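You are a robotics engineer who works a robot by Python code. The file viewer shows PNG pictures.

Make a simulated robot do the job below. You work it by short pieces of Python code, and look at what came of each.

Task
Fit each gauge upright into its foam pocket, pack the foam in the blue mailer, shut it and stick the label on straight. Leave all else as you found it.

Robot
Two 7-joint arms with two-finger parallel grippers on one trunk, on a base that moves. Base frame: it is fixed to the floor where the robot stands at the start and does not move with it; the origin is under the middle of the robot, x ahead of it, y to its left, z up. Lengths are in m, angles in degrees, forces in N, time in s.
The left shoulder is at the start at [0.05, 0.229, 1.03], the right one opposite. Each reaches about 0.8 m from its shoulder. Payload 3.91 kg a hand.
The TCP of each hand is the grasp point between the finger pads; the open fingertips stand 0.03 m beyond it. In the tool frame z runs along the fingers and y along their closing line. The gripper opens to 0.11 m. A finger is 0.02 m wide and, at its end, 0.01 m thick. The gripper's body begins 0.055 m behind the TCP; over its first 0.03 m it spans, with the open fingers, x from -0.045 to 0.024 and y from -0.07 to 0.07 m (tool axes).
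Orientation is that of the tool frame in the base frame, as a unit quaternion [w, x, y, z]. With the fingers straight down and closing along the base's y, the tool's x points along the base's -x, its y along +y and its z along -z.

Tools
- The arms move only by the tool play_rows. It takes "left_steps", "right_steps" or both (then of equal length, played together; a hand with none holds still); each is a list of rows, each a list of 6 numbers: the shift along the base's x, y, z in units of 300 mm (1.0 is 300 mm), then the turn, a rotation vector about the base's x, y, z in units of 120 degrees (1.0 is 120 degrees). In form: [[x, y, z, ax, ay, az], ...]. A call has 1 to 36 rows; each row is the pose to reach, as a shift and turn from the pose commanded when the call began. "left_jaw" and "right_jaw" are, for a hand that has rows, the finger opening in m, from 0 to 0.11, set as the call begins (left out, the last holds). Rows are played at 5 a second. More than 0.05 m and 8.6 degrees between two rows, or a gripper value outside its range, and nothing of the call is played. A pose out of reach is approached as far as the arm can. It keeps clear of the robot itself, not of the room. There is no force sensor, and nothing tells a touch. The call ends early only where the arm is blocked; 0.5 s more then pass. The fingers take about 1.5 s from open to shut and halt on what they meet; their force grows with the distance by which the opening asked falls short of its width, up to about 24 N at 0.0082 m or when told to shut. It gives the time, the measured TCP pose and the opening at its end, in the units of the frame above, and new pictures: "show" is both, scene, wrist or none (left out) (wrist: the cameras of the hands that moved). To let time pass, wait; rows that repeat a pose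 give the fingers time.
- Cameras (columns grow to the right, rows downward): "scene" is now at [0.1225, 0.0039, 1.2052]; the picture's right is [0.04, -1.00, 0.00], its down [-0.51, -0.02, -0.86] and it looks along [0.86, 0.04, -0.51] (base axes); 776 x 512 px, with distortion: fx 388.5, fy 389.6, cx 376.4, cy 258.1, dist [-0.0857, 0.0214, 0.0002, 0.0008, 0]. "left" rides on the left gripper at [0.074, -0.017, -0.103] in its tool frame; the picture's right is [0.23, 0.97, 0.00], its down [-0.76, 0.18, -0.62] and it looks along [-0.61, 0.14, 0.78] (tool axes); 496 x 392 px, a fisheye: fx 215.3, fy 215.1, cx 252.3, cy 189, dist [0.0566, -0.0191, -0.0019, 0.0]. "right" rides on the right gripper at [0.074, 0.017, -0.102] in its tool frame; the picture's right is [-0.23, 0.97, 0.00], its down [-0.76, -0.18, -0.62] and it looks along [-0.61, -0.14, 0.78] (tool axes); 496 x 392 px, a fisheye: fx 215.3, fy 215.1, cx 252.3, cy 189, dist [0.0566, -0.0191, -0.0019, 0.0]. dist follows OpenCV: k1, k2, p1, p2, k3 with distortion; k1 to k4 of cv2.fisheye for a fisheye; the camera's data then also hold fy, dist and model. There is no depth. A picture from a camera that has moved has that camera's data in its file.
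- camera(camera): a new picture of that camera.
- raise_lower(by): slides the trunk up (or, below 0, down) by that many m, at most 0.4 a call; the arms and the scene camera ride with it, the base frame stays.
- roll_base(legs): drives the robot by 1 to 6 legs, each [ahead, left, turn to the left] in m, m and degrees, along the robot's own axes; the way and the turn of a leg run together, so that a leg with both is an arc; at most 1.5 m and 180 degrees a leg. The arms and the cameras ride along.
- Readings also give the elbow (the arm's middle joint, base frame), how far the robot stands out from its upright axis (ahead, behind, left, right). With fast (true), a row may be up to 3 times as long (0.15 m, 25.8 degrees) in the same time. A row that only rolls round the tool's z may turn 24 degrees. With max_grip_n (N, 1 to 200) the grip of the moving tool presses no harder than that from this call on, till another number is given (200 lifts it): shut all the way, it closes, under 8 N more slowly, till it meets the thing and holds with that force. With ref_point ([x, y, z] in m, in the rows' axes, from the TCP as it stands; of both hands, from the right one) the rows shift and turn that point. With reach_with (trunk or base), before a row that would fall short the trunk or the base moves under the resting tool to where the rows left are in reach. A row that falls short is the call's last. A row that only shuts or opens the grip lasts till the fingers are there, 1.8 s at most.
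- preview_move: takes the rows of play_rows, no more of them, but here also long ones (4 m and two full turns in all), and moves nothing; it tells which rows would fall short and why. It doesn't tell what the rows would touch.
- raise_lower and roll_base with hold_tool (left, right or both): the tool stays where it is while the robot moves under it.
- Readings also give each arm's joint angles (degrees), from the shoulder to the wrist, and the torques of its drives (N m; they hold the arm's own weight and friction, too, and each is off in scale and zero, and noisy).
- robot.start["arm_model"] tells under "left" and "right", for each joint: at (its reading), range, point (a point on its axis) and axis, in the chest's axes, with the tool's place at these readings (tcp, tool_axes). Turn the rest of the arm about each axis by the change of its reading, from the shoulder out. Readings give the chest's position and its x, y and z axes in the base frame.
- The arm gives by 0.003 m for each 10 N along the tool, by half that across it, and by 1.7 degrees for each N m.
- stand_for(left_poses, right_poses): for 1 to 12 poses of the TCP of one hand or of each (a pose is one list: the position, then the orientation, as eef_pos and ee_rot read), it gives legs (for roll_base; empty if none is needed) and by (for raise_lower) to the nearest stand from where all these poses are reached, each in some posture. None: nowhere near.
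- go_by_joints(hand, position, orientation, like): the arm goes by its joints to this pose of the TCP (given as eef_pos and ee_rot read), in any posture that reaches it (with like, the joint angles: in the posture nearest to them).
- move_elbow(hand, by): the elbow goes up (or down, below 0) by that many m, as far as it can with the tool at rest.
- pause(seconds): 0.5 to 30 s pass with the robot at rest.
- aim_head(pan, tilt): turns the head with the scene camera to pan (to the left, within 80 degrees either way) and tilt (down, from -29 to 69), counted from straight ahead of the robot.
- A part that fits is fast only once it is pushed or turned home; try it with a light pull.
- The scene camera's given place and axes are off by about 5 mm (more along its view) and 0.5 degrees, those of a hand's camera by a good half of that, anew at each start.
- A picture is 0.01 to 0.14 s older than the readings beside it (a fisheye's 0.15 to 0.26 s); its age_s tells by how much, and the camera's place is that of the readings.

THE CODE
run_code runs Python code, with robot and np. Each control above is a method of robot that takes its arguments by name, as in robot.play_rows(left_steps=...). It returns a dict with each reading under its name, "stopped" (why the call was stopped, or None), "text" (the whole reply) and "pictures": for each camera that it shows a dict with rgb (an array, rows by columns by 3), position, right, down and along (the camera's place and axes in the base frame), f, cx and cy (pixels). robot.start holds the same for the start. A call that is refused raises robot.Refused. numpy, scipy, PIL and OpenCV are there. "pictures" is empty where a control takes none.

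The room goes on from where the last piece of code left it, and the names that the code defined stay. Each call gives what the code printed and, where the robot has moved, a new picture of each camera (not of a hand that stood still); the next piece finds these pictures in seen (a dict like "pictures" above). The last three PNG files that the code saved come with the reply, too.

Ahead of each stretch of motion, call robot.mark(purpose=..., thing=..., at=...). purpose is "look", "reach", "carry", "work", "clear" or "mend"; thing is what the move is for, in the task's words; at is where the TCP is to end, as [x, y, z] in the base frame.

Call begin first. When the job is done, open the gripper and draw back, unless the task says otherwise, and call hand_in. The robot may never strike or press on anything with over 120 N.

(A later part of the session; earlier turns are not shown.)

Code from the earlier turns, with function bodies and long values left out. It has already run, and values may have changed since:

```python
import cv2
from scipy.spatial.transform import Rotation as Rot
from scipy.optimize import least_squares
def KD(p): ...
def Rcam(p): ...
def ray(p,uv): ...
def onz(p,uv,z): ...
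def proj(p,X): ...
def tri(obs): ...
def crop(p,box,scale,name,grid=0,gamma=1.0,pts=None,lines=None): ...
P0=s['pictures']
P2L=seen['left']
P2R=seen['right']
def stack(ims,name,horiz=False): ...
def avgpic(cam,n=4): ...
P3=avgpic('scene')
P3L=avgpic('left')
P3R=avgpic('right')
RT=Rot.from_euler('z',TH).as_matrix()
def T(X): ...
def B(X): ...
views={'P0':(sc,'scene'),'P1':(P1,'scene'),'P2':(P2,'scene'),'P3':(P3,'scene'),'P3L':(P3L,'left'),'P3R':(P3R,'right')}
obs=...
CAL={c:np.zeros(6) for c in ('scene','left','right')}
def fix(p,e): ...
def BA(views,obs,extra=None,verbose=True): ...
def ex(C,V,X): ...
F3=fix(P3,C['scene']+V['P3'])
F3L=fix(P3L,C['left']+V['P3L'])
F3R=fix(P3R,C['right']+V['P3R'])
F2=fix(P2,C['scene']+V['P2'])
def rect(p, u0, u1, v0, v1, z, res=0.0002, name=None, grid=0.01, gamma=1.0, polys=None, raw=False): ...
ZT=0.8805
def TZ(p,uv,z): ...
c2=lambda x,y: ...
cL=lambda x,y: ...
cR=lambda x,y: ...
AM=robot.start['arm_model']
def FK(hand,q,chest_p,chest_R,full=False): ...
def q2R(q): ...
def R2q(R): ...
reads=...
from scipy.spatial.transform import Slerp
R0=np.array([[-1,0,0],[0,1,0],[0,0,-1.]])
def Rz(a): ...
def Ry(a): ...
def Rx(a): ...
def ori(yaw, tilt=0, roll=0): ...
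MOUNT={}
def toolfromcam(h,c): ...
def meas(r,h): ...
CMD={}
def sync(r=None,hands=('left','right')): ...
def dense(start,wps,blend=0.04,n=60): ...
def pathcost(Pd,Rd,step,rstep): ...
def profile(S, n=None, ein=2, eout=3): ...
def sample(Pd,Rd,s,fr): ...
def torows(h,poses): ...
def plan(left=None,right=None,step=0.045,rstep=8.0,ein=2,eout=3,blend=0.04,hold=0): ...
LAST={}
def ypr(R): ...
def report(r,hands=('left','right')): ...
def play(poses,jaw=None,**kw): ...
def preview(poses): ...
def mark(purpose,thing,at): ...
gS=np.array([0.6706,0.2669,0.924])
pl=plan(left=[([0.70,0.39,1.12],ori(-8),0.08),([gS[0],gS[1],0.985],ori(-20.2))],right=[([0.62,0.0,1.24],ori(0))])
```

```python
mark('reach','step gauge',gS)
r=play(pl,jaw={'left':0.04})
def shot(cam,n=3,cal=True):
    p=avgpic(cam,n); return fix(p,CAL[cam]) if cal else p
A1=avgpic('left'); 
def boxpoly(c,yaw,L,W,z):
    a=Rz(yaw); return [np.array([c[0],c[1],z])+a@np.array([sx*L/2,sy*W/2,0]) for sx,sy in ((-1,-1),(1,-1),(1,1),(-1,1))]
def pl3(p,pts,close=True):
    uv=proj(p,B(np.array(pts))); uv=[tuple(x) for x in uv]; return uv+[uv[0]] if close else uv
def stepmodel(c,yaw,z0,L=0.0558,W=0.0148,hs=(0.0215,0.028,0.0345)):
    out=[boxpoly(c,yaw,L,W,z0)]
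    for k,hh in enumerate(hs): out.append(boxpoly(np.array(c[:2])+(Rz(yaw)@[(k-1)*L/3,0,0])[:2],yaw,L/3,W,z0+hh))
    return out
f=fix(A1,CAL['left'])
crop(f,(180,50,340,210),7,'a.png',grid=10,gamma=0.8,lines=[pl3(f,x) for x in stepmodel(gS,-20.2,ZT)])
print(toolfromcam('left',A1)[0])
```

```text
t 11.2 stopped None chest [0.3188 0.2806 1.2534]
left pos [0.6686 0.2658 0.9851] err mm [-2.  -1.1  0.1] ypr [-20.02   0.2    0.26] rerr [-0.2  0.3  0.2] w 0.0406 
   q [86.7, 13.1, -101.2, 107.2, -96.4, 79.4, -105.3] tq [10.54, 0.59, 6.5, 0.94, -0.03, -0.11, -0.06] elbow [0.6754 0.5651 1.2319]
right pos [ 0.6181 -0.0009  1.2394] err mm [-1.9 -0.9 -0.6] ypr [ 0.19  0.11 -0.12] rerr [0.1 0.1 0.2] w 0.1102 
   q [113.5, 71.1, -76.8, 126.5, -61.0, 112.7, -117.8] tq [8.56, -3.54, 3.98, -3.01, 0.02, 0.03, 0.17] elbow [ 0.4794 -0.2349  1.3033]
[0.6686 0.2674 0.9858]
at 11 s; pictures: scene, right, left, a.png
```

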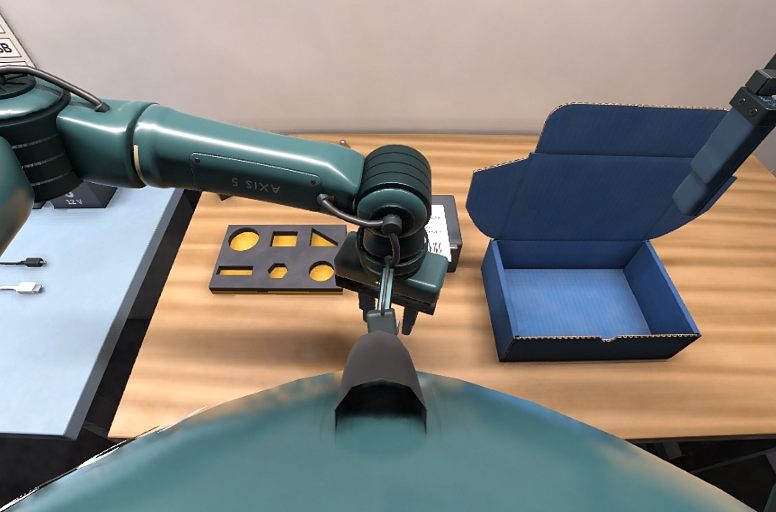

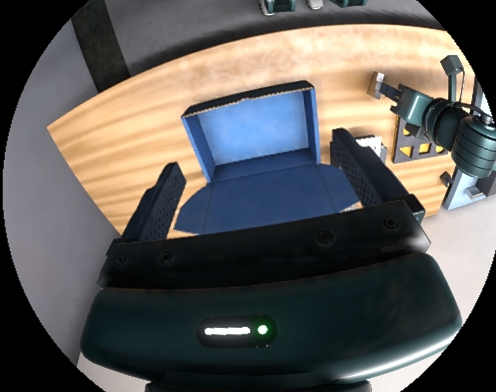

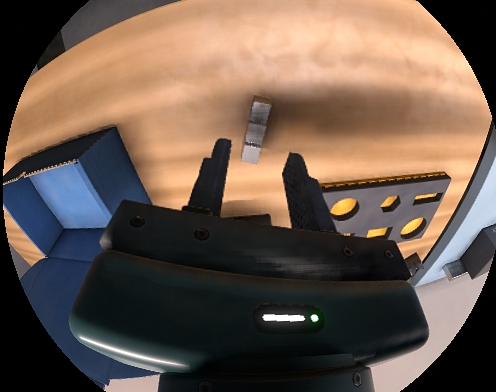

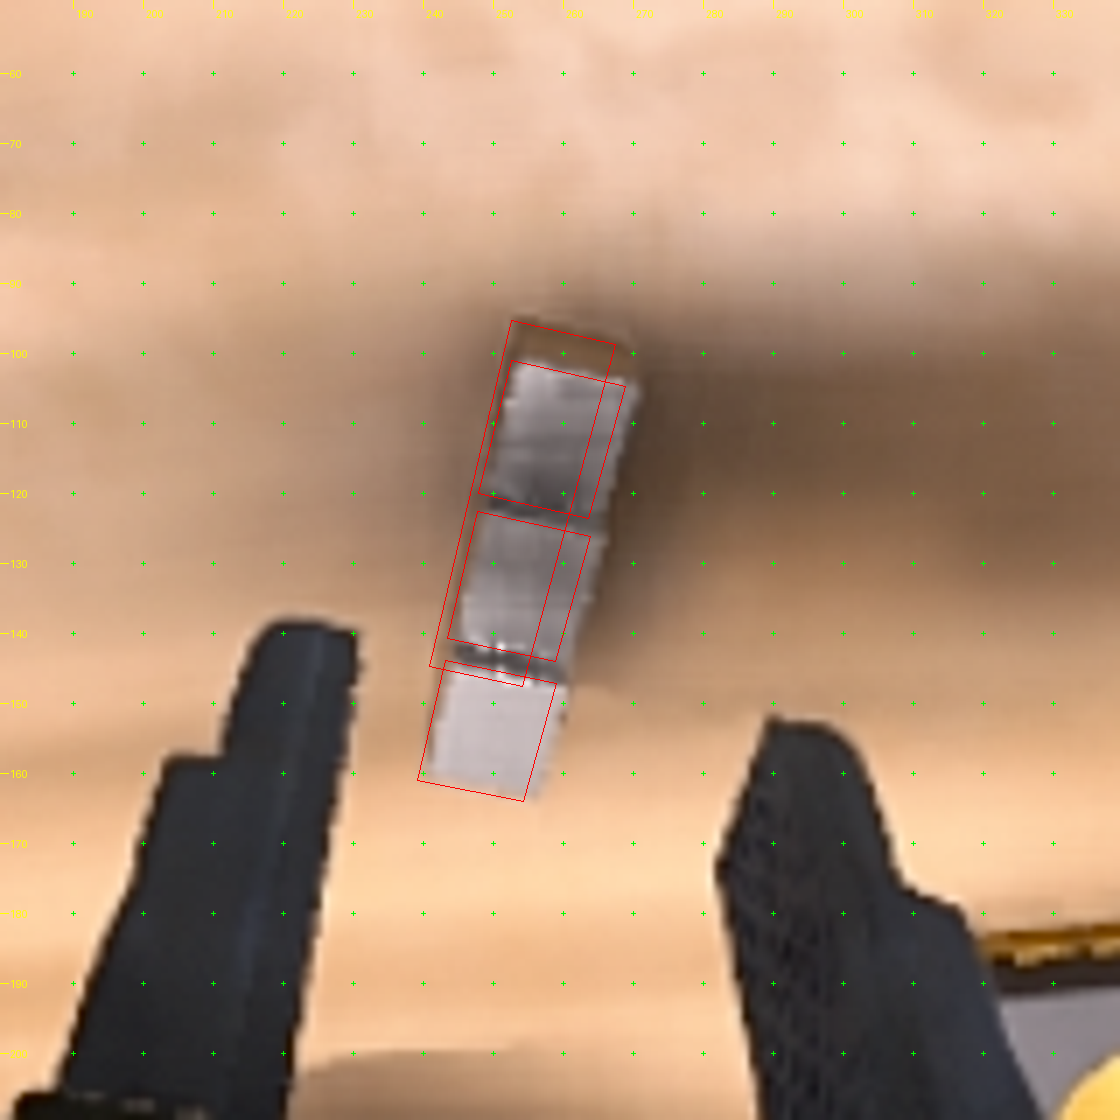

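```python
def toolcam(h,e=None):
    # camera model in the tool frame
    p={k:v for k,v in P3L.items()}; p['position']=MOUNT[h][0]; p['right'],p['down'],p['along']=MOUNT[h][1].T
    return fix(p,CAL[h] if e is None else e)
def fing(w):
    return [[(0.01,s*w/2,-0.03),(0.01,s*w/2,0.03),(-0.01,s*w/2,0.03),(-0.01,s*w/2,-0.03)] for s in (-1,1)]
ims=[]
for h,p,w in (('left',P3L,0.11),('right',P3R,0.11),('left',A1,0.04)):
    tc=toolcam(h,np.zeros(6))
    ims.append(crop(p,(140,110,380,210),6,None,grid=10,gamma=0.55,lines=[[tuple(x) for x in proj(tc,L)] for L in fing(w)]))
stack(ims[:2],'a.png'); ims[2].save('b.png')
```

```text
at 11 s; pictures: a.png, b.png
```

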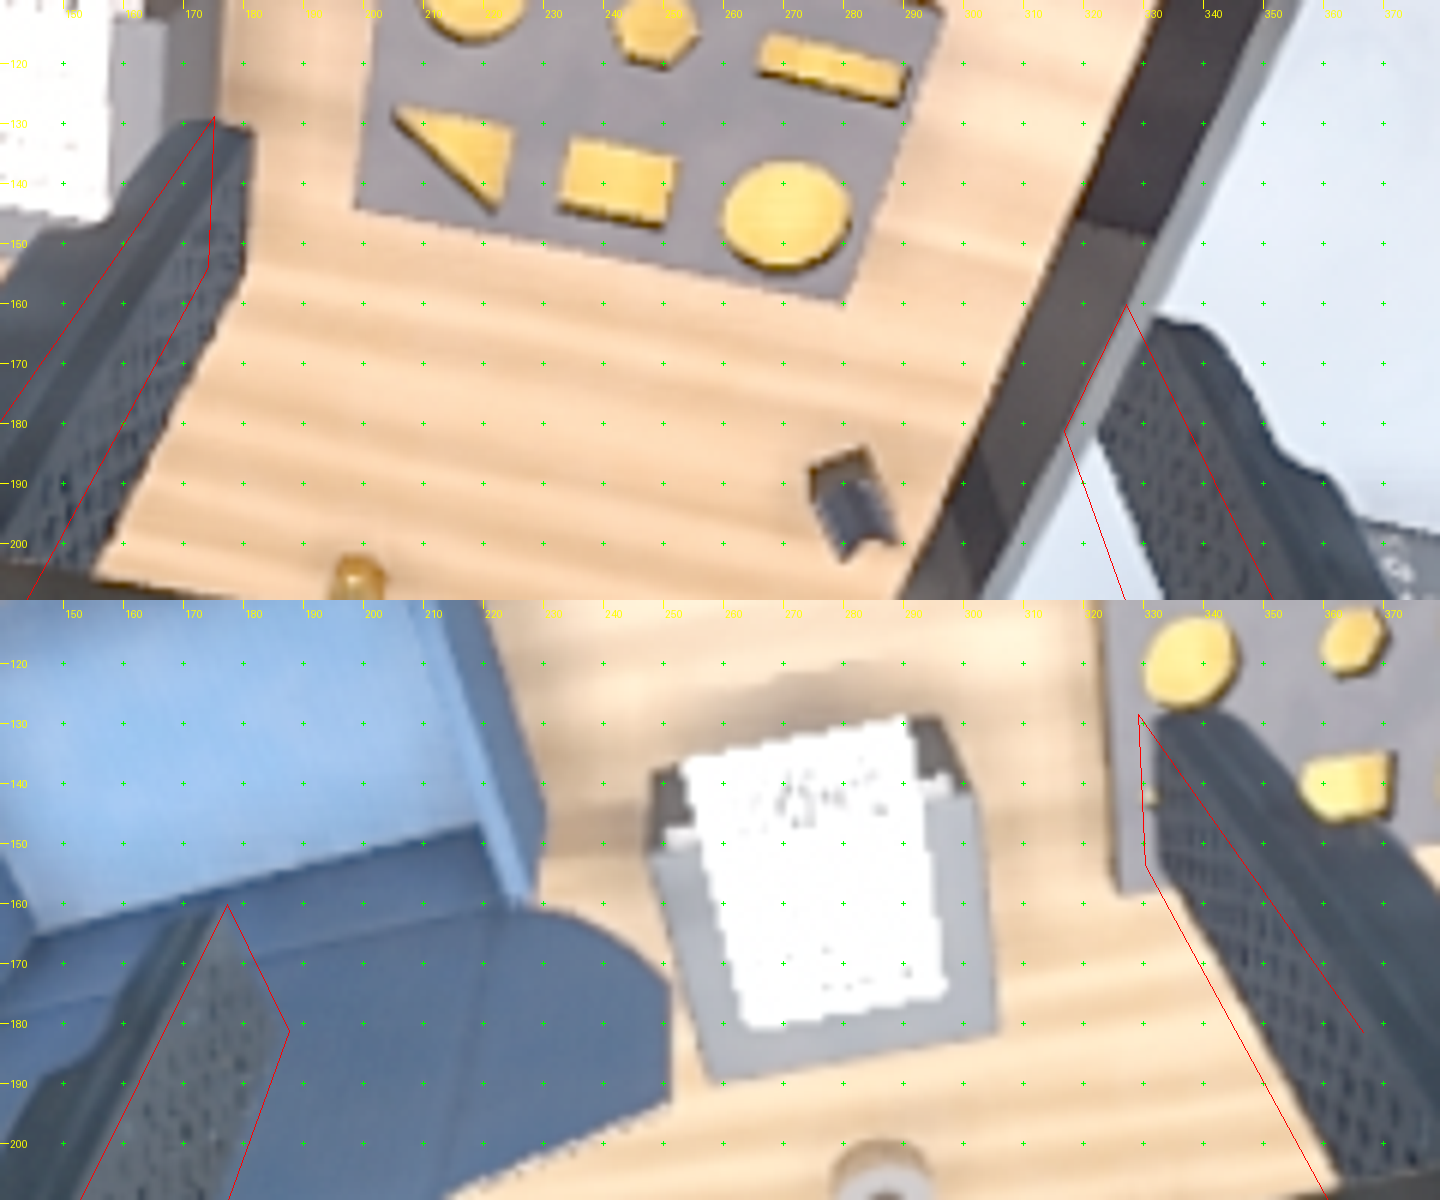

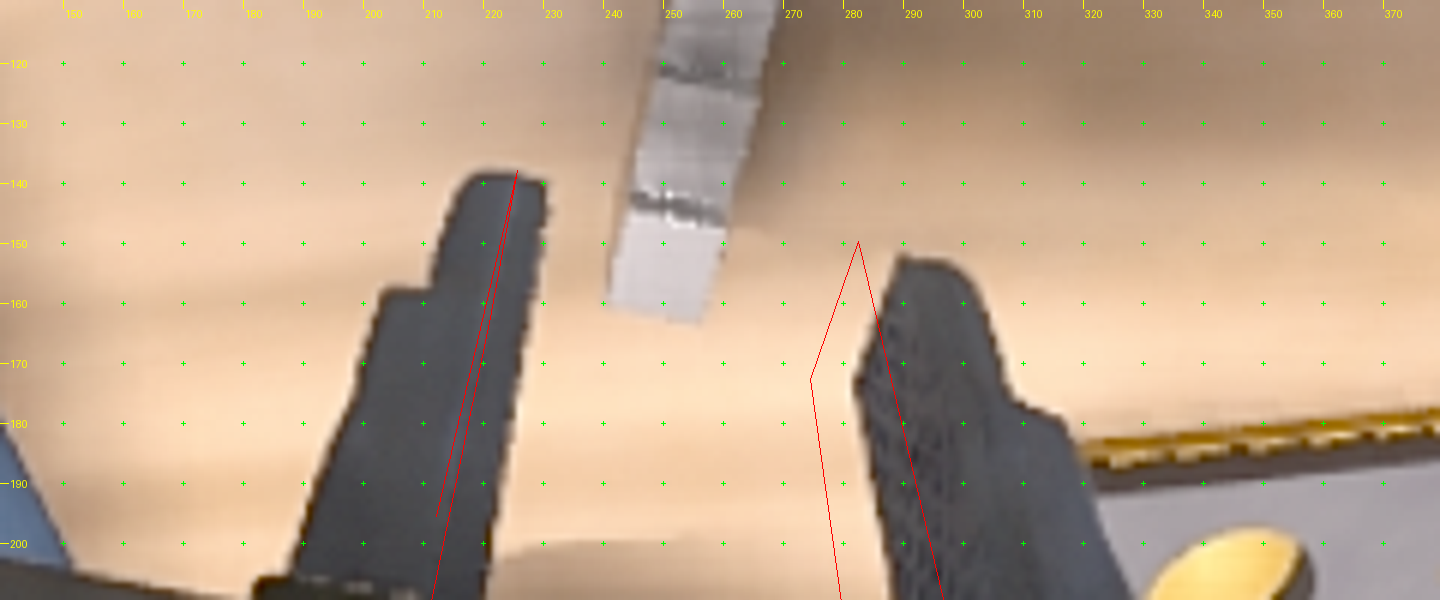

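```python
FOBS=[('left',0.11,-1,1,(182.0,131.2)),('left',0.11,-1,-1,(180.3,155.0)),('left',0.11,1,1,(331.3,162.0)),('left',0.11,1,-1,(322.0,181.8)),
('left',0.0404,-1,1,(230.6,139.5)),('left',0.0404,1,1,(289.2,151.8)),('left',0.0404,1,-1,(281.8,173.2)),
('right',0.11,-1,1,(176.0,160.8)),('right',0.11,-1,-1,(185.7,180.5)),('right',0.11,1,1,(331.7,129.0)),('right',0.11,1,-1,(332.2,154.0))]
views['A1']=(A1,'left')
ca=lambda x,y:(180+x/7-.5,50+y/7-.5)
obs['sFL']={'P2':c2(760,953),'P3R':cR(378,92),'P3L':cL(197,86),'A1':ca(641,382)}
obs['sFR']={'P2':c2(803,966),'P3R':cR(322,87),'P3L':cL(152,65),'A1':ca(517,355)}
obs['sBL']={'P2':c2(870,803),'P3R':cR(349,289),'P3L':cL(100,259),'P3':(390,315.5),'A1':ca(540,799)}
obs['sBR']={'P2':c2(911,813),'P3R':cR(296,283),'P3L':cL(55,238),'P3':(400.3,317.8),'A1':ca(427,776)}
def ex(C,V,X):
    z=np.array([X[n][2] for n in ('fFL','fFR','fBR','fBL')]); z2=np.array([X[n][2] for n in ('bBFL','bBFR','vbF','vbR')])
    r=list((z-z.mean())/0.0003)+list((z2-z2.mean())/0.0007)
    tc={h:toolcam(h,C[h]) for h in ('left','right')}
    for h,w,sy,sx,uv in FOBS: r+=list((proj(tc[h],(sx*0.0096,sy*w/2,0.03))-uv)/0.5)
    return np.array(r)
C,V,X=BA(views,obs,ex)
for h,w,sy,sx,uv in FOBS: print(h,np.round(proj(toolcam(h,C[h]),(sx*0.0096,sy*w/2,0.03))-uv,1),end=' ')
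for v in V: print(v,V[v][:3]*1000,np.degrees(V[v][3:]))
crop(A1,(300,150,470,260),8,'a.png',grid=10,gamma=0.8)
```

```text
scene [-1.0795  2.1109  2.1505] [ 0.0812  0.1499 -0.0182]
left [-3.9603 -0.3043 -1.3344] [ 0.1609 -0.1639  0.1683]
right [-0.4434 -0.5317  3.8373] [ 0.0414  0.1892 -0.2076]
fFL [0.759  0.5438 0.8961] {'P3': (0.2, -0.2), 'P3L': (0.2, 0.1), 'P3R': (0.0, -0.2), 'P2': (-0.1, 0.3), 'P0': (0.0, 0.0)}
fFR [0.7589 0.3349 0.8961] {'P3': (-0.1, 0.2), 'P3L': (-0.4, 0.0), 'P3R': (-0.5, 0.3), 'P2': (-0.9, -0.4)}
fBR [0.8907 0.3348 0.8961] {'P3': (-0.4, 0.0), 'P3L': (-0.2, 0.1), 'P3R': (-0.6, -0.1), 'P2': (-0.1, -0.0)}
fBL [0.8915 0.544  0.8962] {'P3': (0.3, 0.0), 'P3L': (0.2, 0.1), 'P3R': (0.0, 0.3), 'P2': (-0.1, 0.3)}
ring1 [1.0389 0.2158 0.9017] {'P3': (0.2, 0.1), 'P3R': (0.7, -0.0), 'P2': (0.2, -0.1)}
ball [1.1127 0.353  0.9111] {'P3': (0.1, -0.2), 'P2': (-0.1, 0.2), 'P1': (-0.0, 0.0)}
bTFL [0.6457 0.1086 0.954 ] {'P3': (-0.0, 0.0), 'P2': (0.3, 0.0), 'P1': (-0.2, -0.0)}
bTFR [ 0.6459 -0.1443  0.953 ] {'P3': (0.2, -0.2), 'P3R': (-0.2, 0.3), 'P2': (-0.5, 0.6)}
bBFL [0.6464 0.1086 0.8792] {'P3': (-0.0, 0.1), 'P3R': (0.3, 0.0), 'P2': (0.2, -0.1), 'P1': (0.2, 0.1)}
bBFR [ 0.6463 -0.1455  0.879 ] {'P3': (0.0, -0.1), 'P2': (0.2, 0.0), 'P1': (-0.2, 0.1)}
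bIBR [ 0.8055 -0.135   0.8837] {'P3': (0.1, 0.0), 'P3R': (0.7, -0.7), 'P2': (0.4, -0.4)}
wL [0.8082 0.1607 1.0821] {'P3': (0.3, 0.3), 'P3R': (0.3, 0.4), 'P2': (0.0, 0.0), 'P0': (-0.2, 0.0)}
wR [ 0.8075 -0.194   1.0819] {'P3': (-0.0, -0.0), 'P3R': (-0.1, 0.0), 'P0': (-0.0, 0.0)}
lidL [0.8118 0.0965 1.1104] {'P3': (0.1, -0.0), 'P3R': (0.1, -0.1), 'P1': (0.0, 0.0)}
lidR [ 0.8096 -0.1326  1.1115] {'P3': (-0.2, -0.1), 'P3R': (-0.3, -0.1), 'P2': (-0.2, 0.1), 'P1': (0.3, -0.2)}
vbF [0.9717 0.5816 0.8789] {'P3': (0.1, 0.1), 'P3L': (0.2, -0.1), 'P3R': (-0.1, 0.0), 'P2': (-0.0, -0.3)}
vbR [0.9911 0.5568 0.8789] {'P3': (-0.1, 0.1), 'P3L': (-0.1, -0.1), 'P2': (0.0, -0.3)}
sFL [0.6472 0.2824 0.9001] {'P2': (-0.2, -0.2), 'P3R': (-0.1, 0.3), 'P3L': (0.3, 0.1), 'A1': (-0.2, -0.2)}
sFR [0.642  0.2674 0.9007] {'P2': (0.2, 0.0), 'P3R': (0.2, -0.2), 'P3L': (-0.1, -0.1), 'A1': (0.0, 0.1)}
sBL [0.7001 0.2632 0.9125] {'P2': (0.2, -0.0), 'P3R': (-0.1, -0.1), 'P3L': (0.0, -0.1), 'P3': (-0.5, -0.5), 'A1': (-0.1, -0.2)}
sBR [0.6947 0.2487 0.9136] {'P2': (0.5, 0.3), 'P3R': (0.0, -0.4), 'P3L': (-0.1, -0.3), 'P3': (-0.2, 0.2), 'A1': (0.1, 0.5)}
left [-0.2 -0.3] left [ 0.2 -0.1] left [ 0.6 -0.1] left [-0.1  0.1] left [1.2 0.3] left [-0.7 -0.2] left [-1.2  0.3] right [-0.2 -0.2] right [0.3 0.9] right [-0.2 -0.1] right [ 0.  -0.4] P0 [-0.2954  0.1115 -0.0394] [-0.0141 -0.047  -0.0188]
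P1 [ 0.037   0.0433 -0.1035] [-0.0097  0.0107  0.0128]
P2 [ 0.2526  0.0097 -0.0751] [0.0392 0.0151 0.0065]
P3 [-0.0544 -0.0557  0.2634] [-0.0111  0.0256 -0.0014]
P3L [ 0.1294 -0.1812 -0.3503] [0.0303 0.007  0.0116]
P3R [ 0.3459 -0.029   0.158 ] [0.0092 0.0288 0.0165]
A1 [-0.401   0.3409  0.0446] [-0.0158 -0.0153 -0.0115]
at 11 s; pictures: a.png
```

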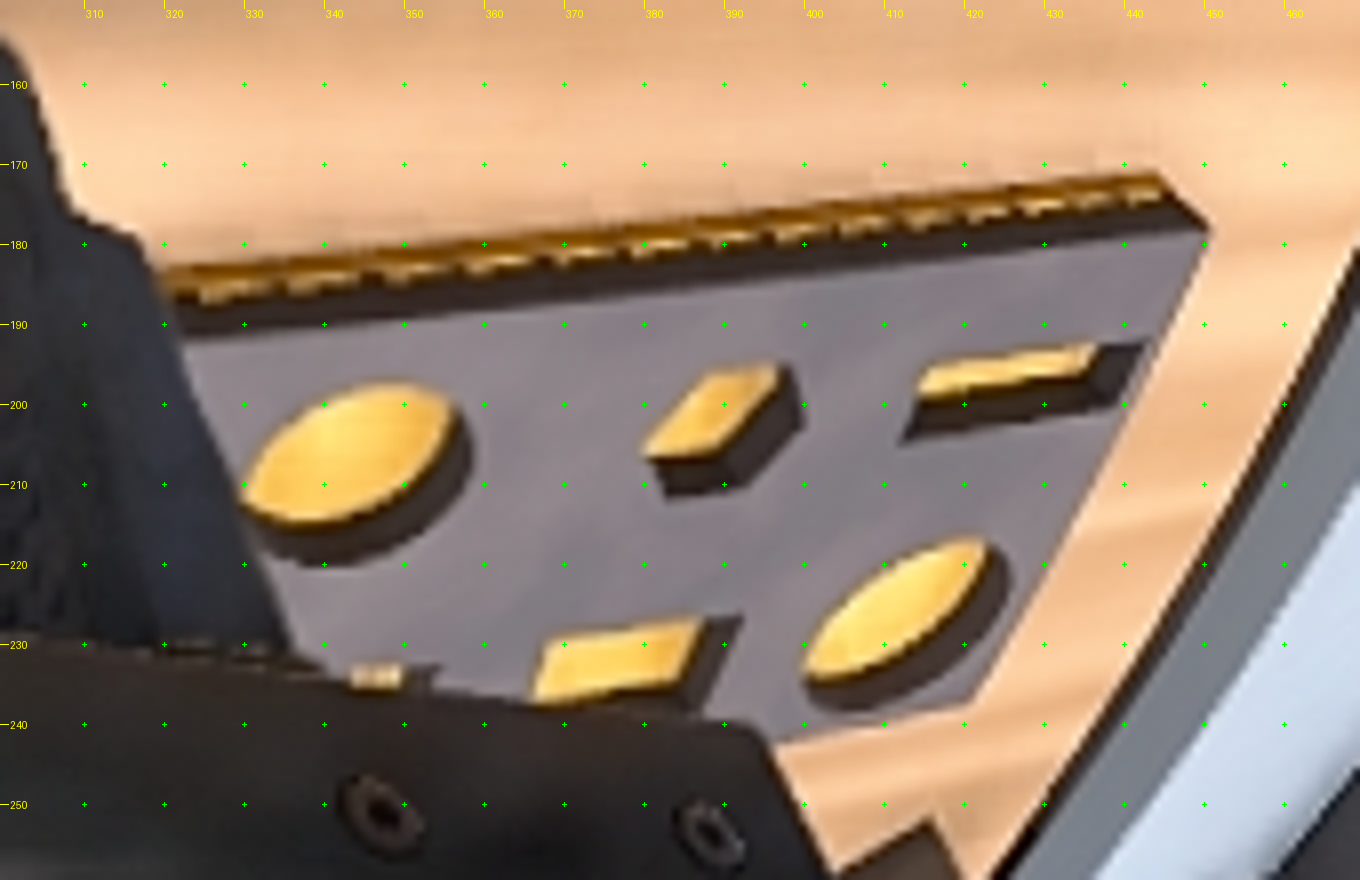

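```python
obs['fFL']['A1']=(450.9,178.1); obs['fBL']['A1']=(421.1,237.4)
FOBS=[(h,0.04 if w<0.05 else w,a,b,c) for h,w,a,b,c in FOBS]
def BA(views,obs,extra=None,verbose=True,npar=4):
    names=list(obs); vn=list(views); cams=['scene','left','right']
    X0=np.array([tri([(fix(views[v][0],CAL[views[v][1]]),uv) for v,uv in obs[n].items()])[0] for n in names])
    def unpack(x): return {c:x[6*i:6*i+6] for i,c in enumerate(cams)},{v:x[18+6*i:24+6*i] for i,v in enumerate(vn)},dict(zip(names,x[18+6*len(vn):-npar].reshape(-1,3))),x[-npar:]
    def res(x):
        C,V,X,E=unpack(x); r=[]
        for c in cams:
            k=1 if c=='scene' else 0.6
            r+=list(C[c][:3]/(k*np.array([.0035,.0035,.005])))+list(C[c][3:]/(k*np.radians(0.4)))
        for v in vn:
            r+=list(V[v][:3]/0.0007)+list(V[v][3:]/np.radians(0.08))
            p=fix(views[v][0],C[views[v][1]]+V[v])
            ns=[n for n in names if v in obs[n]]
            if ns: r+=list(((proj(p,[X[n] for n in ns])-np.array([obs[n][v] for n in ns]))/0.4).ravel())
        r+=list(extra(C,V,X,E))
        return np.array(r)
    x0=np.r_[np.concatenate([CAL[c] for c in cams]),np.zeros(6*len(vn)),X0.ravel(),np.zeros(npar)]
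    o=least_squares(res,x0,loss='soft_l1',f_scale=2,x_scale=0.001)
    C,V,X,E=unpack(o.x)
    for c in cams: print(c,C[c][:3]*1000,np.degrees(C[c][3:]))
    print('E',E*1000)
    if verbose:
        for n in names:
            print(n,T(X[n]),{v:tuple(np.round(proj(fix(views[v][0],C[views[v][1]]+V[v]),X[n])-uv,1).tolist()) for v,uv in obs[n].items()} if verbose==2 else '')
    return C,V,X,E
def ex(C,V,X,E):
    z=np.array([X[n][2] for n in ('fFL','fFR','fBR','fBL')]); z2=np.array([X[n][2] for n in ('bBFL','bBFR','vbF','vbR')])
    r=list((z-z.mean())/0.0003)+list((z2-z2.mean())/0.0007)+list(E/np.array([0.001,0.0005,0.0005,0.001]))
    tc={h:toolcam(h,C[h]) for h in ('left','right')}
    for h,w,sy,sx,uv in FOBS: r+=list((proj(tc[h],(sx*(0.01+E[1]),sy*(w/2+E[0]),0.03+E[2]))-uv)/0.5)
    return np.array(r)
C,V,X,E=BA(views,obs,ex)
CAL.update(C)
for h,w,sy,sx,uv in FOBS: print(h,np.round(proj(toolcam(h,C[h]),(sx*(0.01+E[1]),sy*(w/2+E[0]),0.03+E[2]))-uv,1),end=' ')
```

```text
scene [-1.5164  1.7355 -0.8722] [0.1417 0.1673 0.0038]
left [-4.0564  0.26   -5.0143] [ 0.1572 -0.1373  0.1839]
right [-0.441  -0.0385  0.5071] [ 0.0328  0.1788 -0.1982]
E [ 1.3194 -0.3115  0.0565  0.    ]
fFL [0.7572 0.5438 0.8994] 
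fFR [0.7571 0.335  0.8993] 
fBR [0.8888 0.3349 0.8994] 
fBL [0.8899 0.544  0.8994] 
ring1 [1.0369 0.2159 0.9051] 
ball [1.1105 0.3529 0.9147] 
bTFL [0.6441 0.1089 0.9568] 
bTFR [ 0.6441 -0.144   0.9558] 
bBFL [0.6447 0.1089 0.8821] 
bBFR [ 0.6445 -0.1451  0.882 ] 
bIBR [ 0.8037 -0.1348  0.8868] 
wL [0.8065 0.1609 1.085 ] 
wR [ 0.8058 -0.194   1.0847] 
lidL [0.8101 0.0967 1.1133] 
lidR [ 0.8078 -0.1324  1.1144] 
vbF [0.9703 0.5817 0.8819] 
vbR [0.9897 0.5569 0.8819] 
sFL [0.6454 0.2825 0.9032] 
sFR [0.6403 0.2675 0.9038] 
sBL [0.6983 0.2633 0.9156] 
sBR [0.693  0.2488 0.9167] 
left [-0.2 -0.2] left [ 0.2 -0.3] left [ 0.4 -0.1] left [-0.1 -0.1] left [0.2 0.2] left [-0.   0.1] left [-0.5  0.2] right [-0.2 -0. ] right [0.2 0.8] right [-0.2  0. ] right [ 0.1 -0.6]
at 11 s; pictures: none, as the robot has not moved
```

```python
ZT=0.881; ZF=0.8987
def upd(h,r,cam=None,g=0.5):
    p,R=meas(r,h)
    if cam is not None: p=(p+toolfromcam(h,cam)[0])/2
    CMD[h]=(CMD[h][0]+g*(p-CMD[h][0]),CMD[h][1])
upd('left',LAST['r'],A1,0.6); upd('right',LAST['r'],None,0.5)
gS=np.array([0.6695,0.2655,0.9255])
mark('reach','step gauge',gS)
r=play(plan(left=[(gS,ori(-19.8))],step=0.03))
def grip(h,w,**kw):
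    a={h+'_steps':[[0,0,0,0,0,0]],h+'_jaw':float(w)}
    r=robot.play_rows(**a,**kw); report(r,[h]); return r
r=grip('left',0.0)
A2=avgpic('left'); f=fix(A2,CAL['left'])
crop(f,(190,90,330,240),7,'a.png',grid=10,gamma=0.7,lines=[pl3(f,x) for x in stepmodel(gS,-19.8,ZT,L=0.056,W=0.0156)])
print(toolfromcam('left',A2)[0])
```

```text
t 12.3 stopped None chest [0.3189 0.2805 1.2534]
left pos [0.6673 0.2669 0.9249] err mm [-2.2  1.4 -0.6] ypr [-20.02   0.2    0.26] rerr [-0.2  0.3 -0.2] w 0.0406 
   q [80.8, 11.7, -106.2, 102.9, -102.9, 74.6, -106.0] tq [10.1, 0.08, 6.0, 1.73, -0.08, -0.09, -0.02] elbow [0.6701 0.5541 1.2011]
t 13.1 stopped None chest [0.3188 0.2806 1.2533]
left pos [0.6695 0.2648 0.9255] err mm [-0.  -0.7  0. ] ypr [-20.02   0.2    0.26] rerr [-0.2  0.3 -0.2] w 0.0159 
   q [80.9, 11.7, -106.1, 103.0, -102.8, 74.6, -106.0] tq [10.36, -0.07, 5.97, 1.29, 0.04, -0.05, -0.02] elbow [0.6727 0.5553 1.199 ]
[0.6684 0.2648 0.9259]
at 13 s; pictures: scene, left, a.png
```

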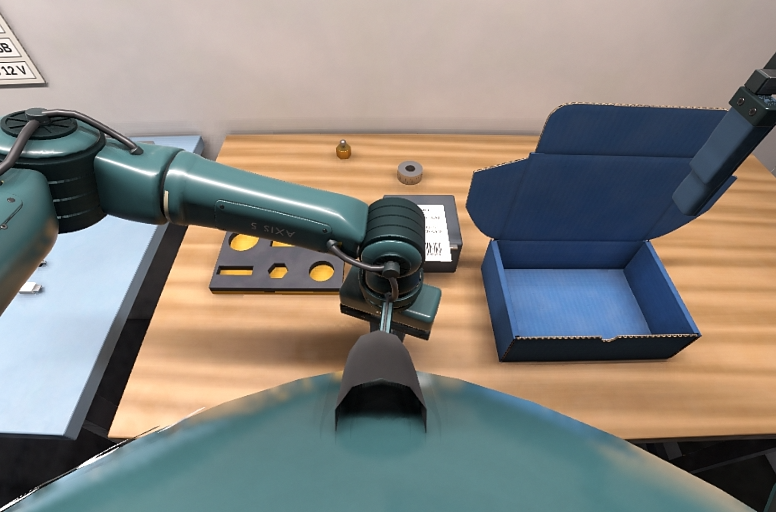

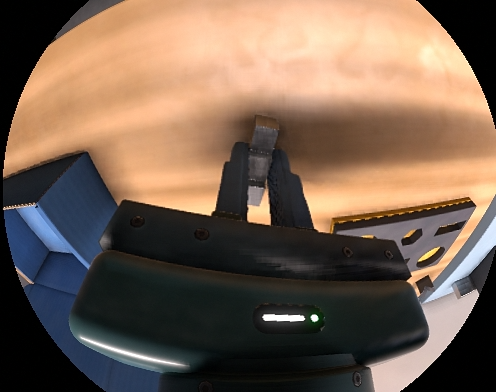

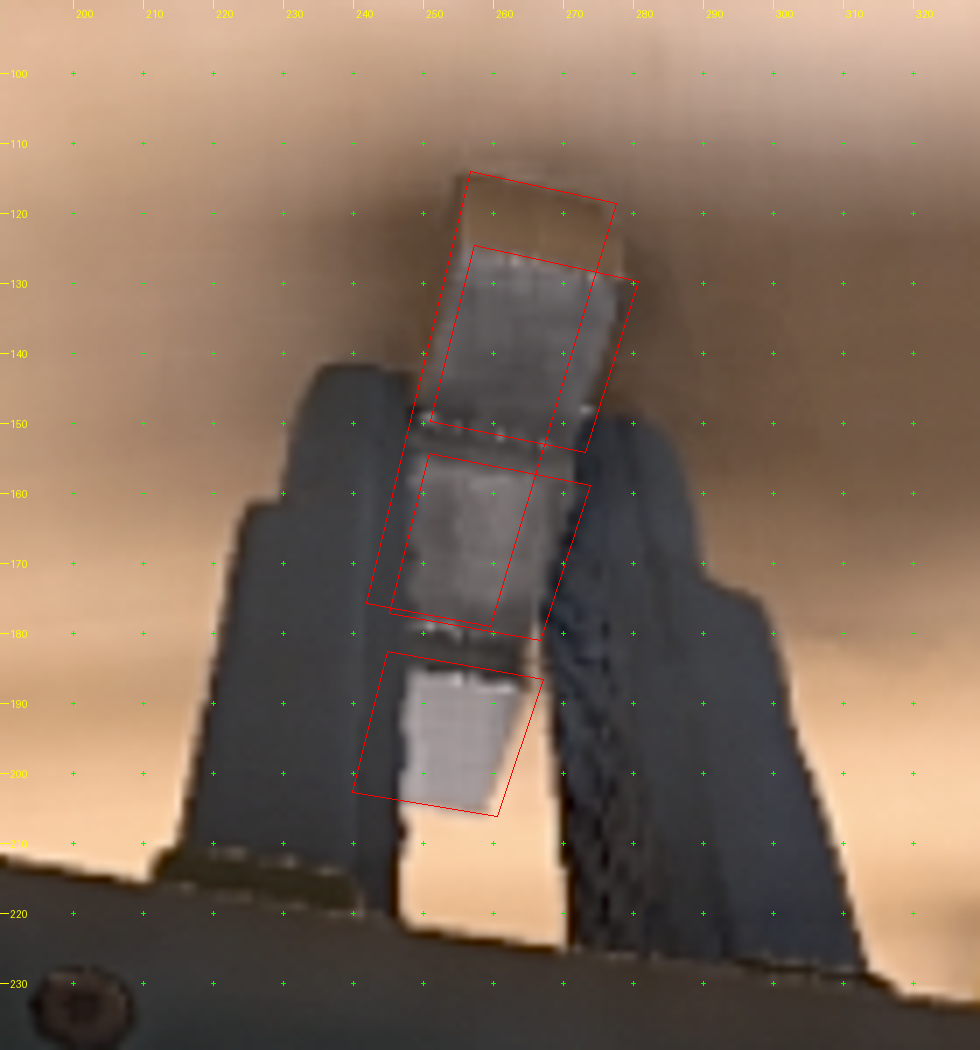

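```python
FC=np.array([0.8233,0.4394]); FYAW=0.0
POCK={'step':(-0.0334,0.0698),'hex':(-0.0334,0),'sring':(-0.0334,-0.0698),'bring':(0.0334,0.0698),'vb':(0.0334,0),'tri':(0.0334,-0.0698)}
def circ(r,n=40): return [(r*np.cos(a),r*np.sin(a)) for a in np.linspace(0,2*np.pi,n,endpoint=False)]
def rc(a,b): return [(-a/2,-b/2),(a/2,-b/2),(a/2,b/2),(-a/2,b/2)]
SHP={'step':rc(0.0188,0.058),'hex':[(0.0172*np.cos(a),0.0172*np.sin(a)) for a in np.radians(np.arange(30,390,60))],'sring':circ(0.0207),'bring':circ(0.0264),'vb':rc(0.0348,0.044),
 'tri':[(-0.0162,0.0247),(0.0265,0.0247),(-0.008,-0.0228),(-0.0162,-0.0228)]}
def foampolys(c=None,yaw=None,z=None):
    c=FC if c is None else c; yaw=FYAW if yaw is None else yaw; z=ZF if z is None else z
    R=Rz(yaw)[:2,:2]; out={'edge':[np.r_[c+R@np.array(p),z] for p in rc(0.1322,0.209)]}
    for k in POCK: out[k]=[np.r_[c+R@(np.array(POCK[k])+p),z] for p in SHP[k]]
    return out
def sub(P,n=6):
    P=np.array(P); Q=np.roll(P,-1,0); return np.concatenate([a+(b-a)*np.linspace(0,1,n,endpoint=False)[:,None] for a,b in zip(P,Q)])
def foamlines(f,**k): return [pl3(f,sub(P) if len(P)<10 else P) for P in foampolys(**k).values()]
upd('left',LAST['r'],A2,0.5)
tS=np.r_[FC+POCK['step'],0.949]+[0.0,-0.0008,0]
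pl=plan(left=[([gS[0],gS[1],0.975],ori(-15),0.025),([tS[0]-0.004,tS[1]-0.008,0.975],ori(86),0.02),(tS,ori(90))])
preview(pl)
mark('carry','step gauge',tS-[0,0,0.018])
r=play(pl)
A3=avgpic('left'); f=fix(A3,CAL['left'])
crop(f,(160,50,360,240),7,'a.png',grid=10,gamma=0.7,lines=foamlines(f))
S3=avgpic('scene'); g=fix(S3,CAL['scene'])
crop(g,(190,190,360,310),8,'b.png',grid=10,gamma=0.7,lines=foamlines(g))
print(toolfromcam('left',A3)[0])
```

```text
16 rows; every row is in reach
t 16.8 stopped None chest [0.3194 0.2812 1.2493]
left pos [0.7893 0.508  0.9473] err mm [-0.6 -0.4 -1.7] ypr [89.74  0.18  0.32] rerr [-0.2 -0.3 -0.3] w 0.0159 
   q [82.5, 46.8, -100.0, 97.0, -97.2, 75.1, -38.7] tq [11.99, 1.48, 6.99, 0.98, -0.07, -0.05, -0.11] elbow [0.5928 0.7224 1.2157]
[0.79   0.5092 0.9479]
at 17 s; pictures: scene, left, a.png, b.png
```

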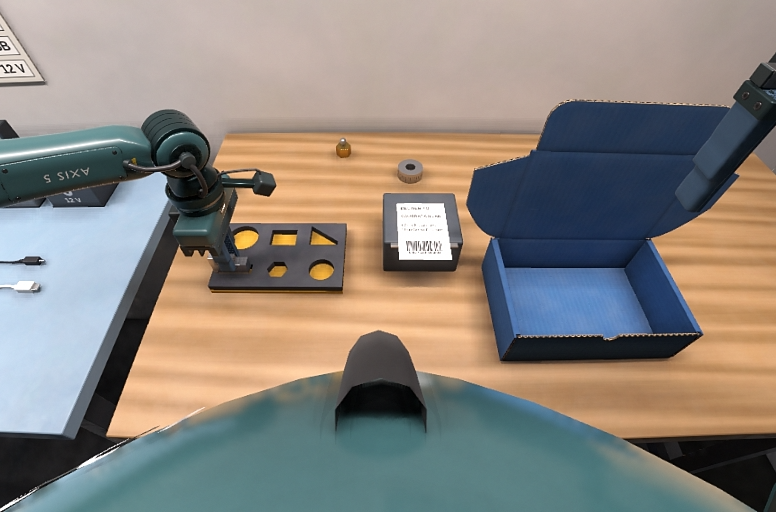

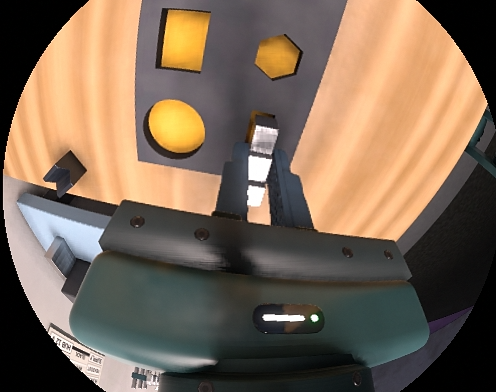

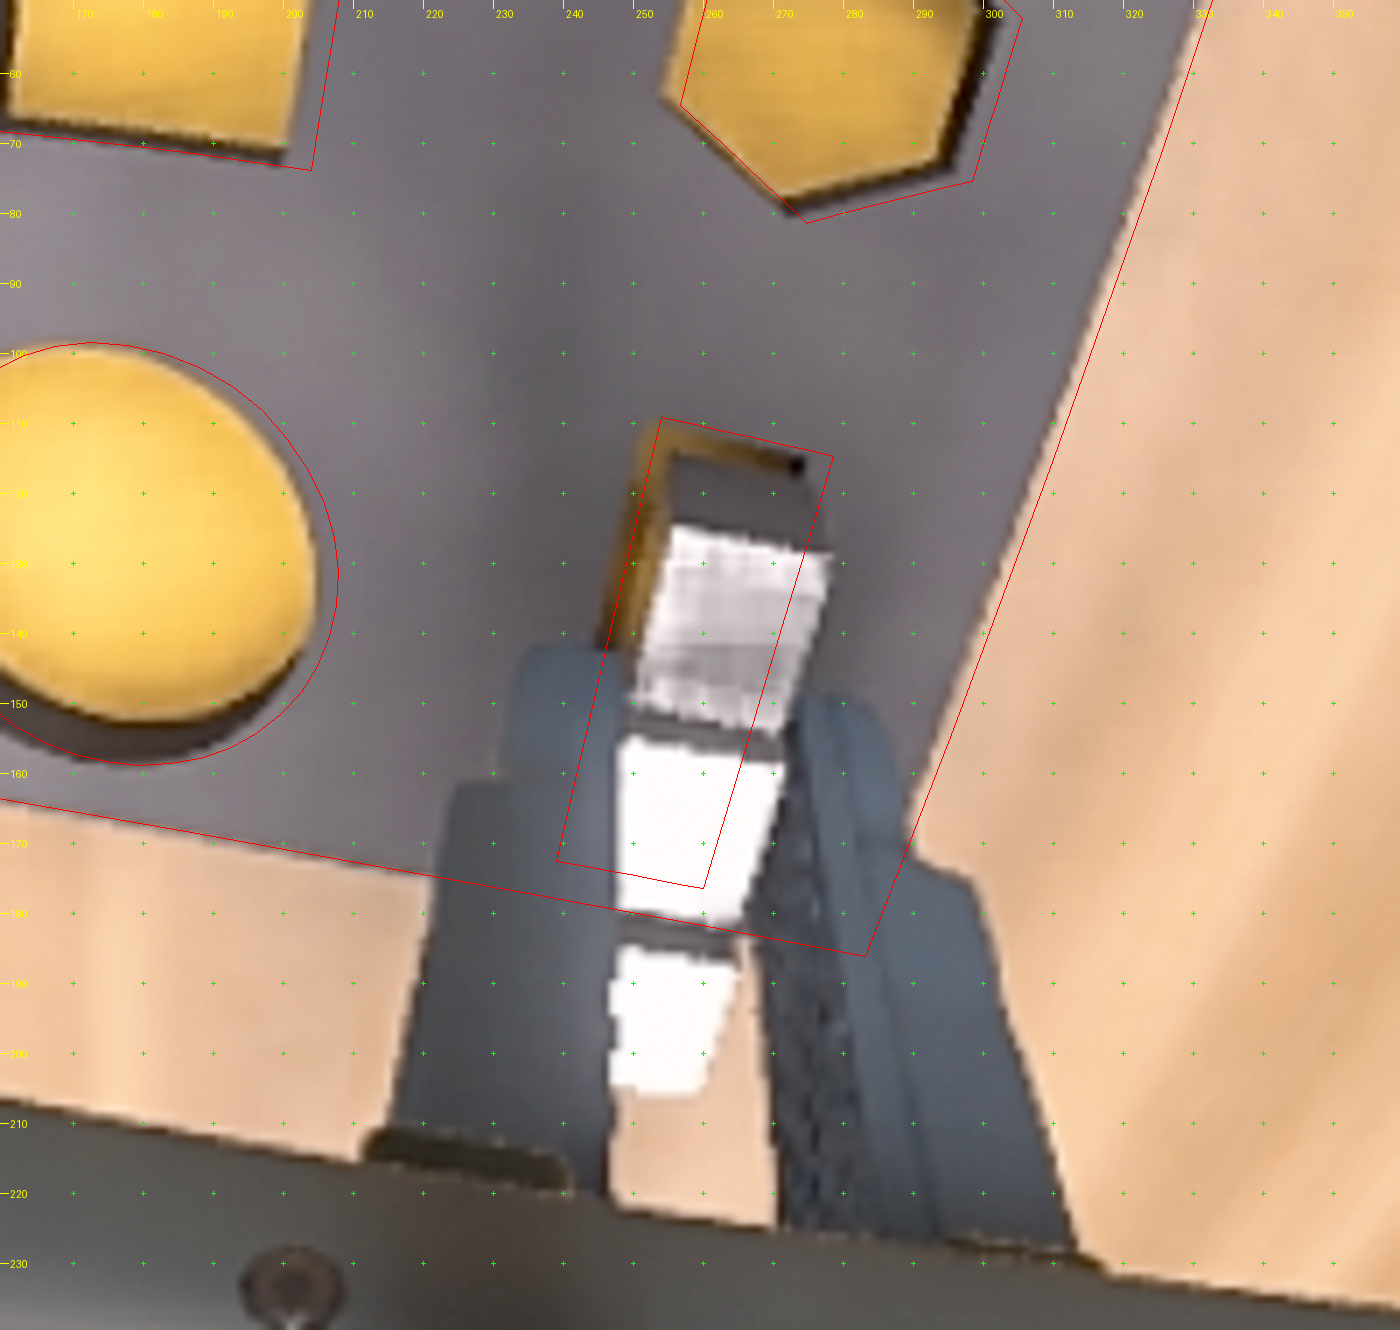

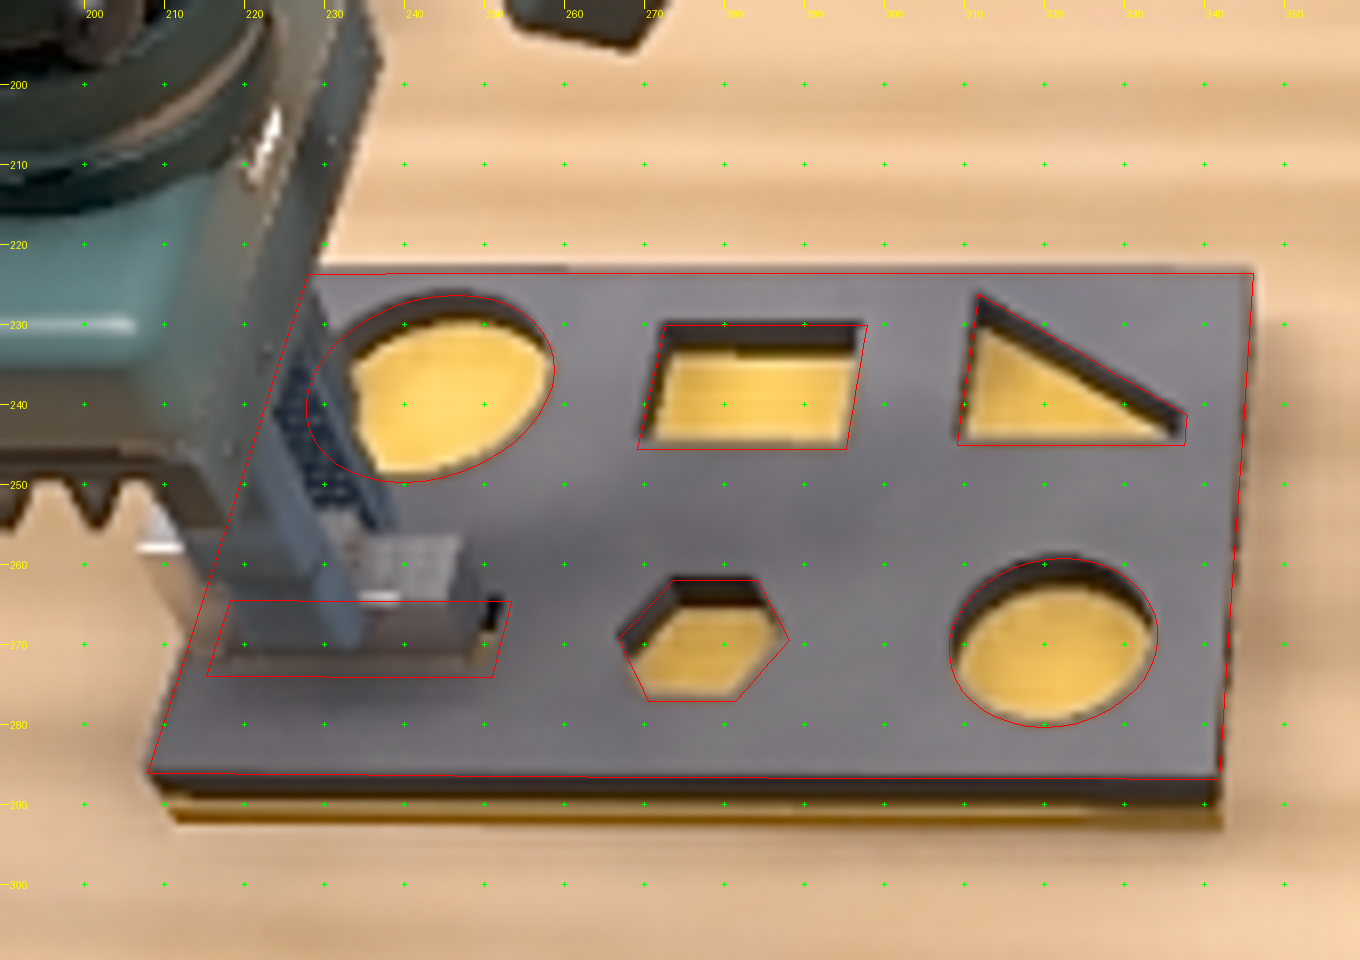

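```python
from scipy.ndimage import map_coordinates, gaussian_filter1d
def samp(im,uv):
    return np.stack([map_coordinates(im[...,k].astype(float),[uv[...,1],uv[...,0]],order=3,mode='nearest') for k in range(3)],-1)
def model_pts(keys,sp=0.003):
    out=[]
    for k in keys:
        P=np.array(rc(0.1322,0.209)) if k=='edge' else np.array(SHP[k])+POCK[k]
        Q=np.roll(P,-1,0); area=np.sum(P[:,0]*Q[:,1]-P[:,1]*Q[:,0])
        for j,(a,b) in enumerate(zip(P,Q)):
            L=np.linalg.norm(b-a); t=(b-a)/L; n=np.array([t[1],-t[0]])*np.sign(area)   # outward of polygon
            if k!='edge': n=-n
            ts=[0.5] if len(P)>10 else np.arange(0.003,L-0.0025,sp*(2 if k=='edge' else 1))/L
            for x in ts: out.append((k,j,a+(b-a)*x,n))
    return out
def grippermask(h,w,extra=()):
    tc=toolcam(h); m=np.zeros((392,496),np.uint8)
    def hull(pts):
        uv=proj(tc,np.array(pts)); cv2.fillConvexPoly(m,cv2.convexHull(np.round(uv).astype(np.int32)),1)
    for s_ in (-1,1):
        hull([(x,s_*(w/2+y),z) for x in (-.011,.011) for y in (-.001,.012) for z in (0.031,-0.06)])
        hull([(x,s_*(w/2+y),z) for x in (-.011,.011) for y in (0,.018) for z in (0.008,-0.06)])
    hull([(x,y,-0.052) for x in (-.03,.024) for y in np.linspace(-.085,.085,9)]+[(0.024,y,-0.1) for y in np.linspace(-.085,.085,9)])
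    for e_ in extra: hull(e_)
    return cv2.dilate(m,np.ones((3,3),np.uint8))
def foamfit(f,keys,mask=None,c=None,yaw=None,z=None,fitz=True,iters=(0.004,0.002,0.0015),ret=False,name=None,box=None):
    x=np.array([*(FC if c is None else c),ZF if z is None else z,FYAW if yaw is None else yaw,0.0])
    mp=model_pts(keys); P=np.array([m[2] for m in mp]); N=np.array([m[3] for m in mp]); ispk=np.array([m[0]!='edge' for m in mp])
    im=f['rgb']; H,W=im.shape[:2]; z0=x[2]
    for rng in iters:
        R=Rz(x[3])[:2,:2]; ts=np.linspace(-rng-0.001,rng+0.001,61)
        pts=(P[:,None]+N[:,None]*ts[None,:,None])@R.T+x[:2]
        uv=proj(f,B(np.c_[pts.reshape(-1,2),np.full(pts.size//2,x[2])])).reshape(len(P),-1,2)
        ok=(uv[...,0].min(1)>2)&(uv[...,0].max(1)<W-3)&(uv[...,1].min(1)>2)&(uv[...,1].max(1)<H-3)
        if mask is not None:
            ui=np.clip(np.round(uv).astype(int),0,[W-1,H-1]); ok&=mask[ui[...,1],ui[...,0]].max(1)==0
        col=samp(im,uv); lum=col@[.3,.59,.11]
        g=np.abs(gaussian_filter1d(lum,1.5,axis=1,order=1)); E_=[];idx=[]
        for i in np.where(ok)[0]:
            gi=g[i]; m=gi[4:-4].max()
            if m*(60/(ts[-1]-ts[0]))*0.001<10: continue
            pk=[k for k in range(4,57) if gi[k]>=gi[k-1] and gi[k]>gi[k+1] and gi[k]>0.33*m]
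            if not pk: continue
            k=pk[0]; d=0.5*(gi[k-1]-gi[k+1])/(gi[k-1]-2*gi[k]+gi[k+1])
            E_.append([np.interp(k+d,np.arange(61),uv[i,:,a]) for a in (0,1)]); idx.append(i)
        E_=np.array(E_); idx=np.array(idx)
        def res(y):
            Q=(T(onz(f,E_,y[2]))[:,:2]-y[:2])@Rz(y[3])[:2,:2]
            return np.r_[(np.sum((Q-P[idx])*N[idx],1)-y[4])/0.0003,(y[2]-z0)/(0.003 if fitz else 1e-5),y[4]/0.0005]
        o=least_squares(res,x,loss='cauchy',f_scale=1,x_scale=[1e-3,1e-3,1e-3,0.3,1e-3]); x=o.x
    rr=o.fun[:-2]*0.3
    print('foam centre',x[:2],'z %.4f yaw %.2f bias %.2fmm'%(x[2],x[3],x[4]*1000),'n',len(idx),'med res %.2f mm'%np.median(np.abs(rr)))
    if name:
        if box is None:
            box=(int(max(0,E_[:,0].min()-10)),int(max(0,E_[:,1].min()-10)),int(min(W,E_[:,0].max()+10)),int(min(H,E_[:,1].max()+30)))
        crop(f,box,min(8,1400/(box[2]-box[0]),1200/(box[3]-box[1])),name,gamma=0.7,pts=E_,lines=foamlines(f,c=x[:2],yaw=x[3],z=x[2]))
    if ret: return x,[(mp[i][0],mp[i][1],r_) for i,r_ in zip(idx,rr)]
    return x
ALL=['edge']+list(POCK)
held=[(x,y,z) for x in (-.03,.03) for y in (-.009,.009) for z in (0.045,0.01)]
x,rs=foamfit(f,ALL,grippermask('left',0.016,[held]),ret=True,name='a.png')
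import collections
def summ(rs):
    d=collections.defaultdict(list)
    for k,j,r_ in rs: d[(k,j if len(SHP.get(k,[]))<10 else j//10)].append(r_)
    print({k:round(float(np.median(v)),2) for k,v in d.items()})
summ(rs)
x3,rs=foamfit(fix(P3,CAL['scene']),ALL,ret=True,name='b.png'); summ(rs)
x3,rs=foamfit(fix(P3L,CAL['left']),ALL,ret=True); summ(rs)
x3,rs=foamfit(fix(A1,CAL['left']),ALL,grippermask('left',0.04),ret=True); summ(rs)
```

```text
foam centre [0.8254 0.4394] z 0.9003 yaw -0.11 bias 0.31mm n 163 med res 0.12 mm
{('edge', 1): 0.08, ('edge', 2): -0.57, ('edge', 3): 0.02, ('hex', 0): -0.28, ('hex', 1): -0.01, ('hex', 2): -0.03, ('hex', 3): -0.06, ('hex', 4): 0.14, ('hex', 5): 0.09, ('bring', 0): -0.09, ('bring', 1): -0.05, ('bring', 2): -0.12, ('bring', 3): 0.04, ('vb', 0): -0.03, ('vb', 1): 0.23, ('vb', 2): -0.19, ('vb', 3): 0.21}
foam centre [0.8234 0.44  ] z 0.9007 yaw -0.12 bias 0.41mm n 353 med res 0.30 mm
{('edge', 0): -0.72, ('edge', 1): 0.1, ('edge', 2): -0.6, ('edge', 3): 0.52, ('step', 0): -0.42, ('step', 1): 0.34, ('step', 2): -0.08, ('step', 3): 0.05, ('hex', 0): -0.09, ('hex', 1): -0.08, ('hex', 2): -0.42, ('hex', 3): -0.28, ('hex', 4): -0.65, ('hex', 5): -0.22, ('sring', 0): 0.24, ('sring', 1): 0.36, ('sring', 2): 0.14, ('sring', 3): 0.06, ('bring', 0): -0.11, ('bring', 1): -0.03, ('bring', 2): 0.03, ('bring', 3): -0.08, ('vb', 0): 0.13, ('vb', 1): -0.21, ('vb', 2): -0.14, ('vb', 3): 0.09, ('tri', 0): -0.58, ('tri', 1): 0.03, ('tri', 2): -0.25, ('tri', 3): -0.02}
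foam centre [0.8244 0.4388] z 0.8998 yaw 0.03 bias 0.14mm n 345 med res 0.42 mm
{('edge', 0): 0.12, ('edge', 1): -0.03, ('edge', 2): -0.06, ('edge', 3): 0.01, ('step', 0): 0.38, ('step', 1): 0.13, ('step', 2): -0.64, ('step', 3): 0.12, ('hex', 0): -1.06, ('hex', 1): -0.38, ('hex', 2): -0.43, ('hex', 3): 0.02, ('hex', 4): 2.0, ('hex', 5): -0.46, ('sring', 0): -0.45, ('sring', 1): 0.42, ('sring', 2): 0.09, ('sring', 3): -0.2, ('bring', 0): 0.02, ('bring', 1): 0.01, ('bring', 2): -0.46, ('bring', 3): 0.61, ('vb', 0): 0.1, ('vb', 1): 0.3, ('vb', 2): 1.27, ('vb', 3): 0.51, ('tri', 0): -0.01, ('tri', 1): 0.23, ('tri', 2): -1.42, ('tri', 3): -0.33}
foam centre [0.8221 0.439 ] z 0.9007 yaw -0.07 bias 0.39mm n 171 med res 0.33 mm
{('edge', 2): -0.49, ('edge', 3): 0.06, ('step', 0): 0.49, ('step', 1): 0.04, ('step', 2): -0.36, ('step', 3): 0.53, ('hex', 0): -0.46, ('hex', 1): -0.05, ('hex', 2): 0.39, ('hex', 3): -0.05, ('hex', 4): 0.02, ('hex', 5): -0.39, ('sring', 0): 0.04, ('sring', 1): 0.39, ('sring', 2): 0.4, ('bring', 0): -0.47, ('bring', 1): -0.1, ('bring', 2): -0.17, ('vb', 3): 0.93}
at 17 s; pictures: a.png, b.png
```

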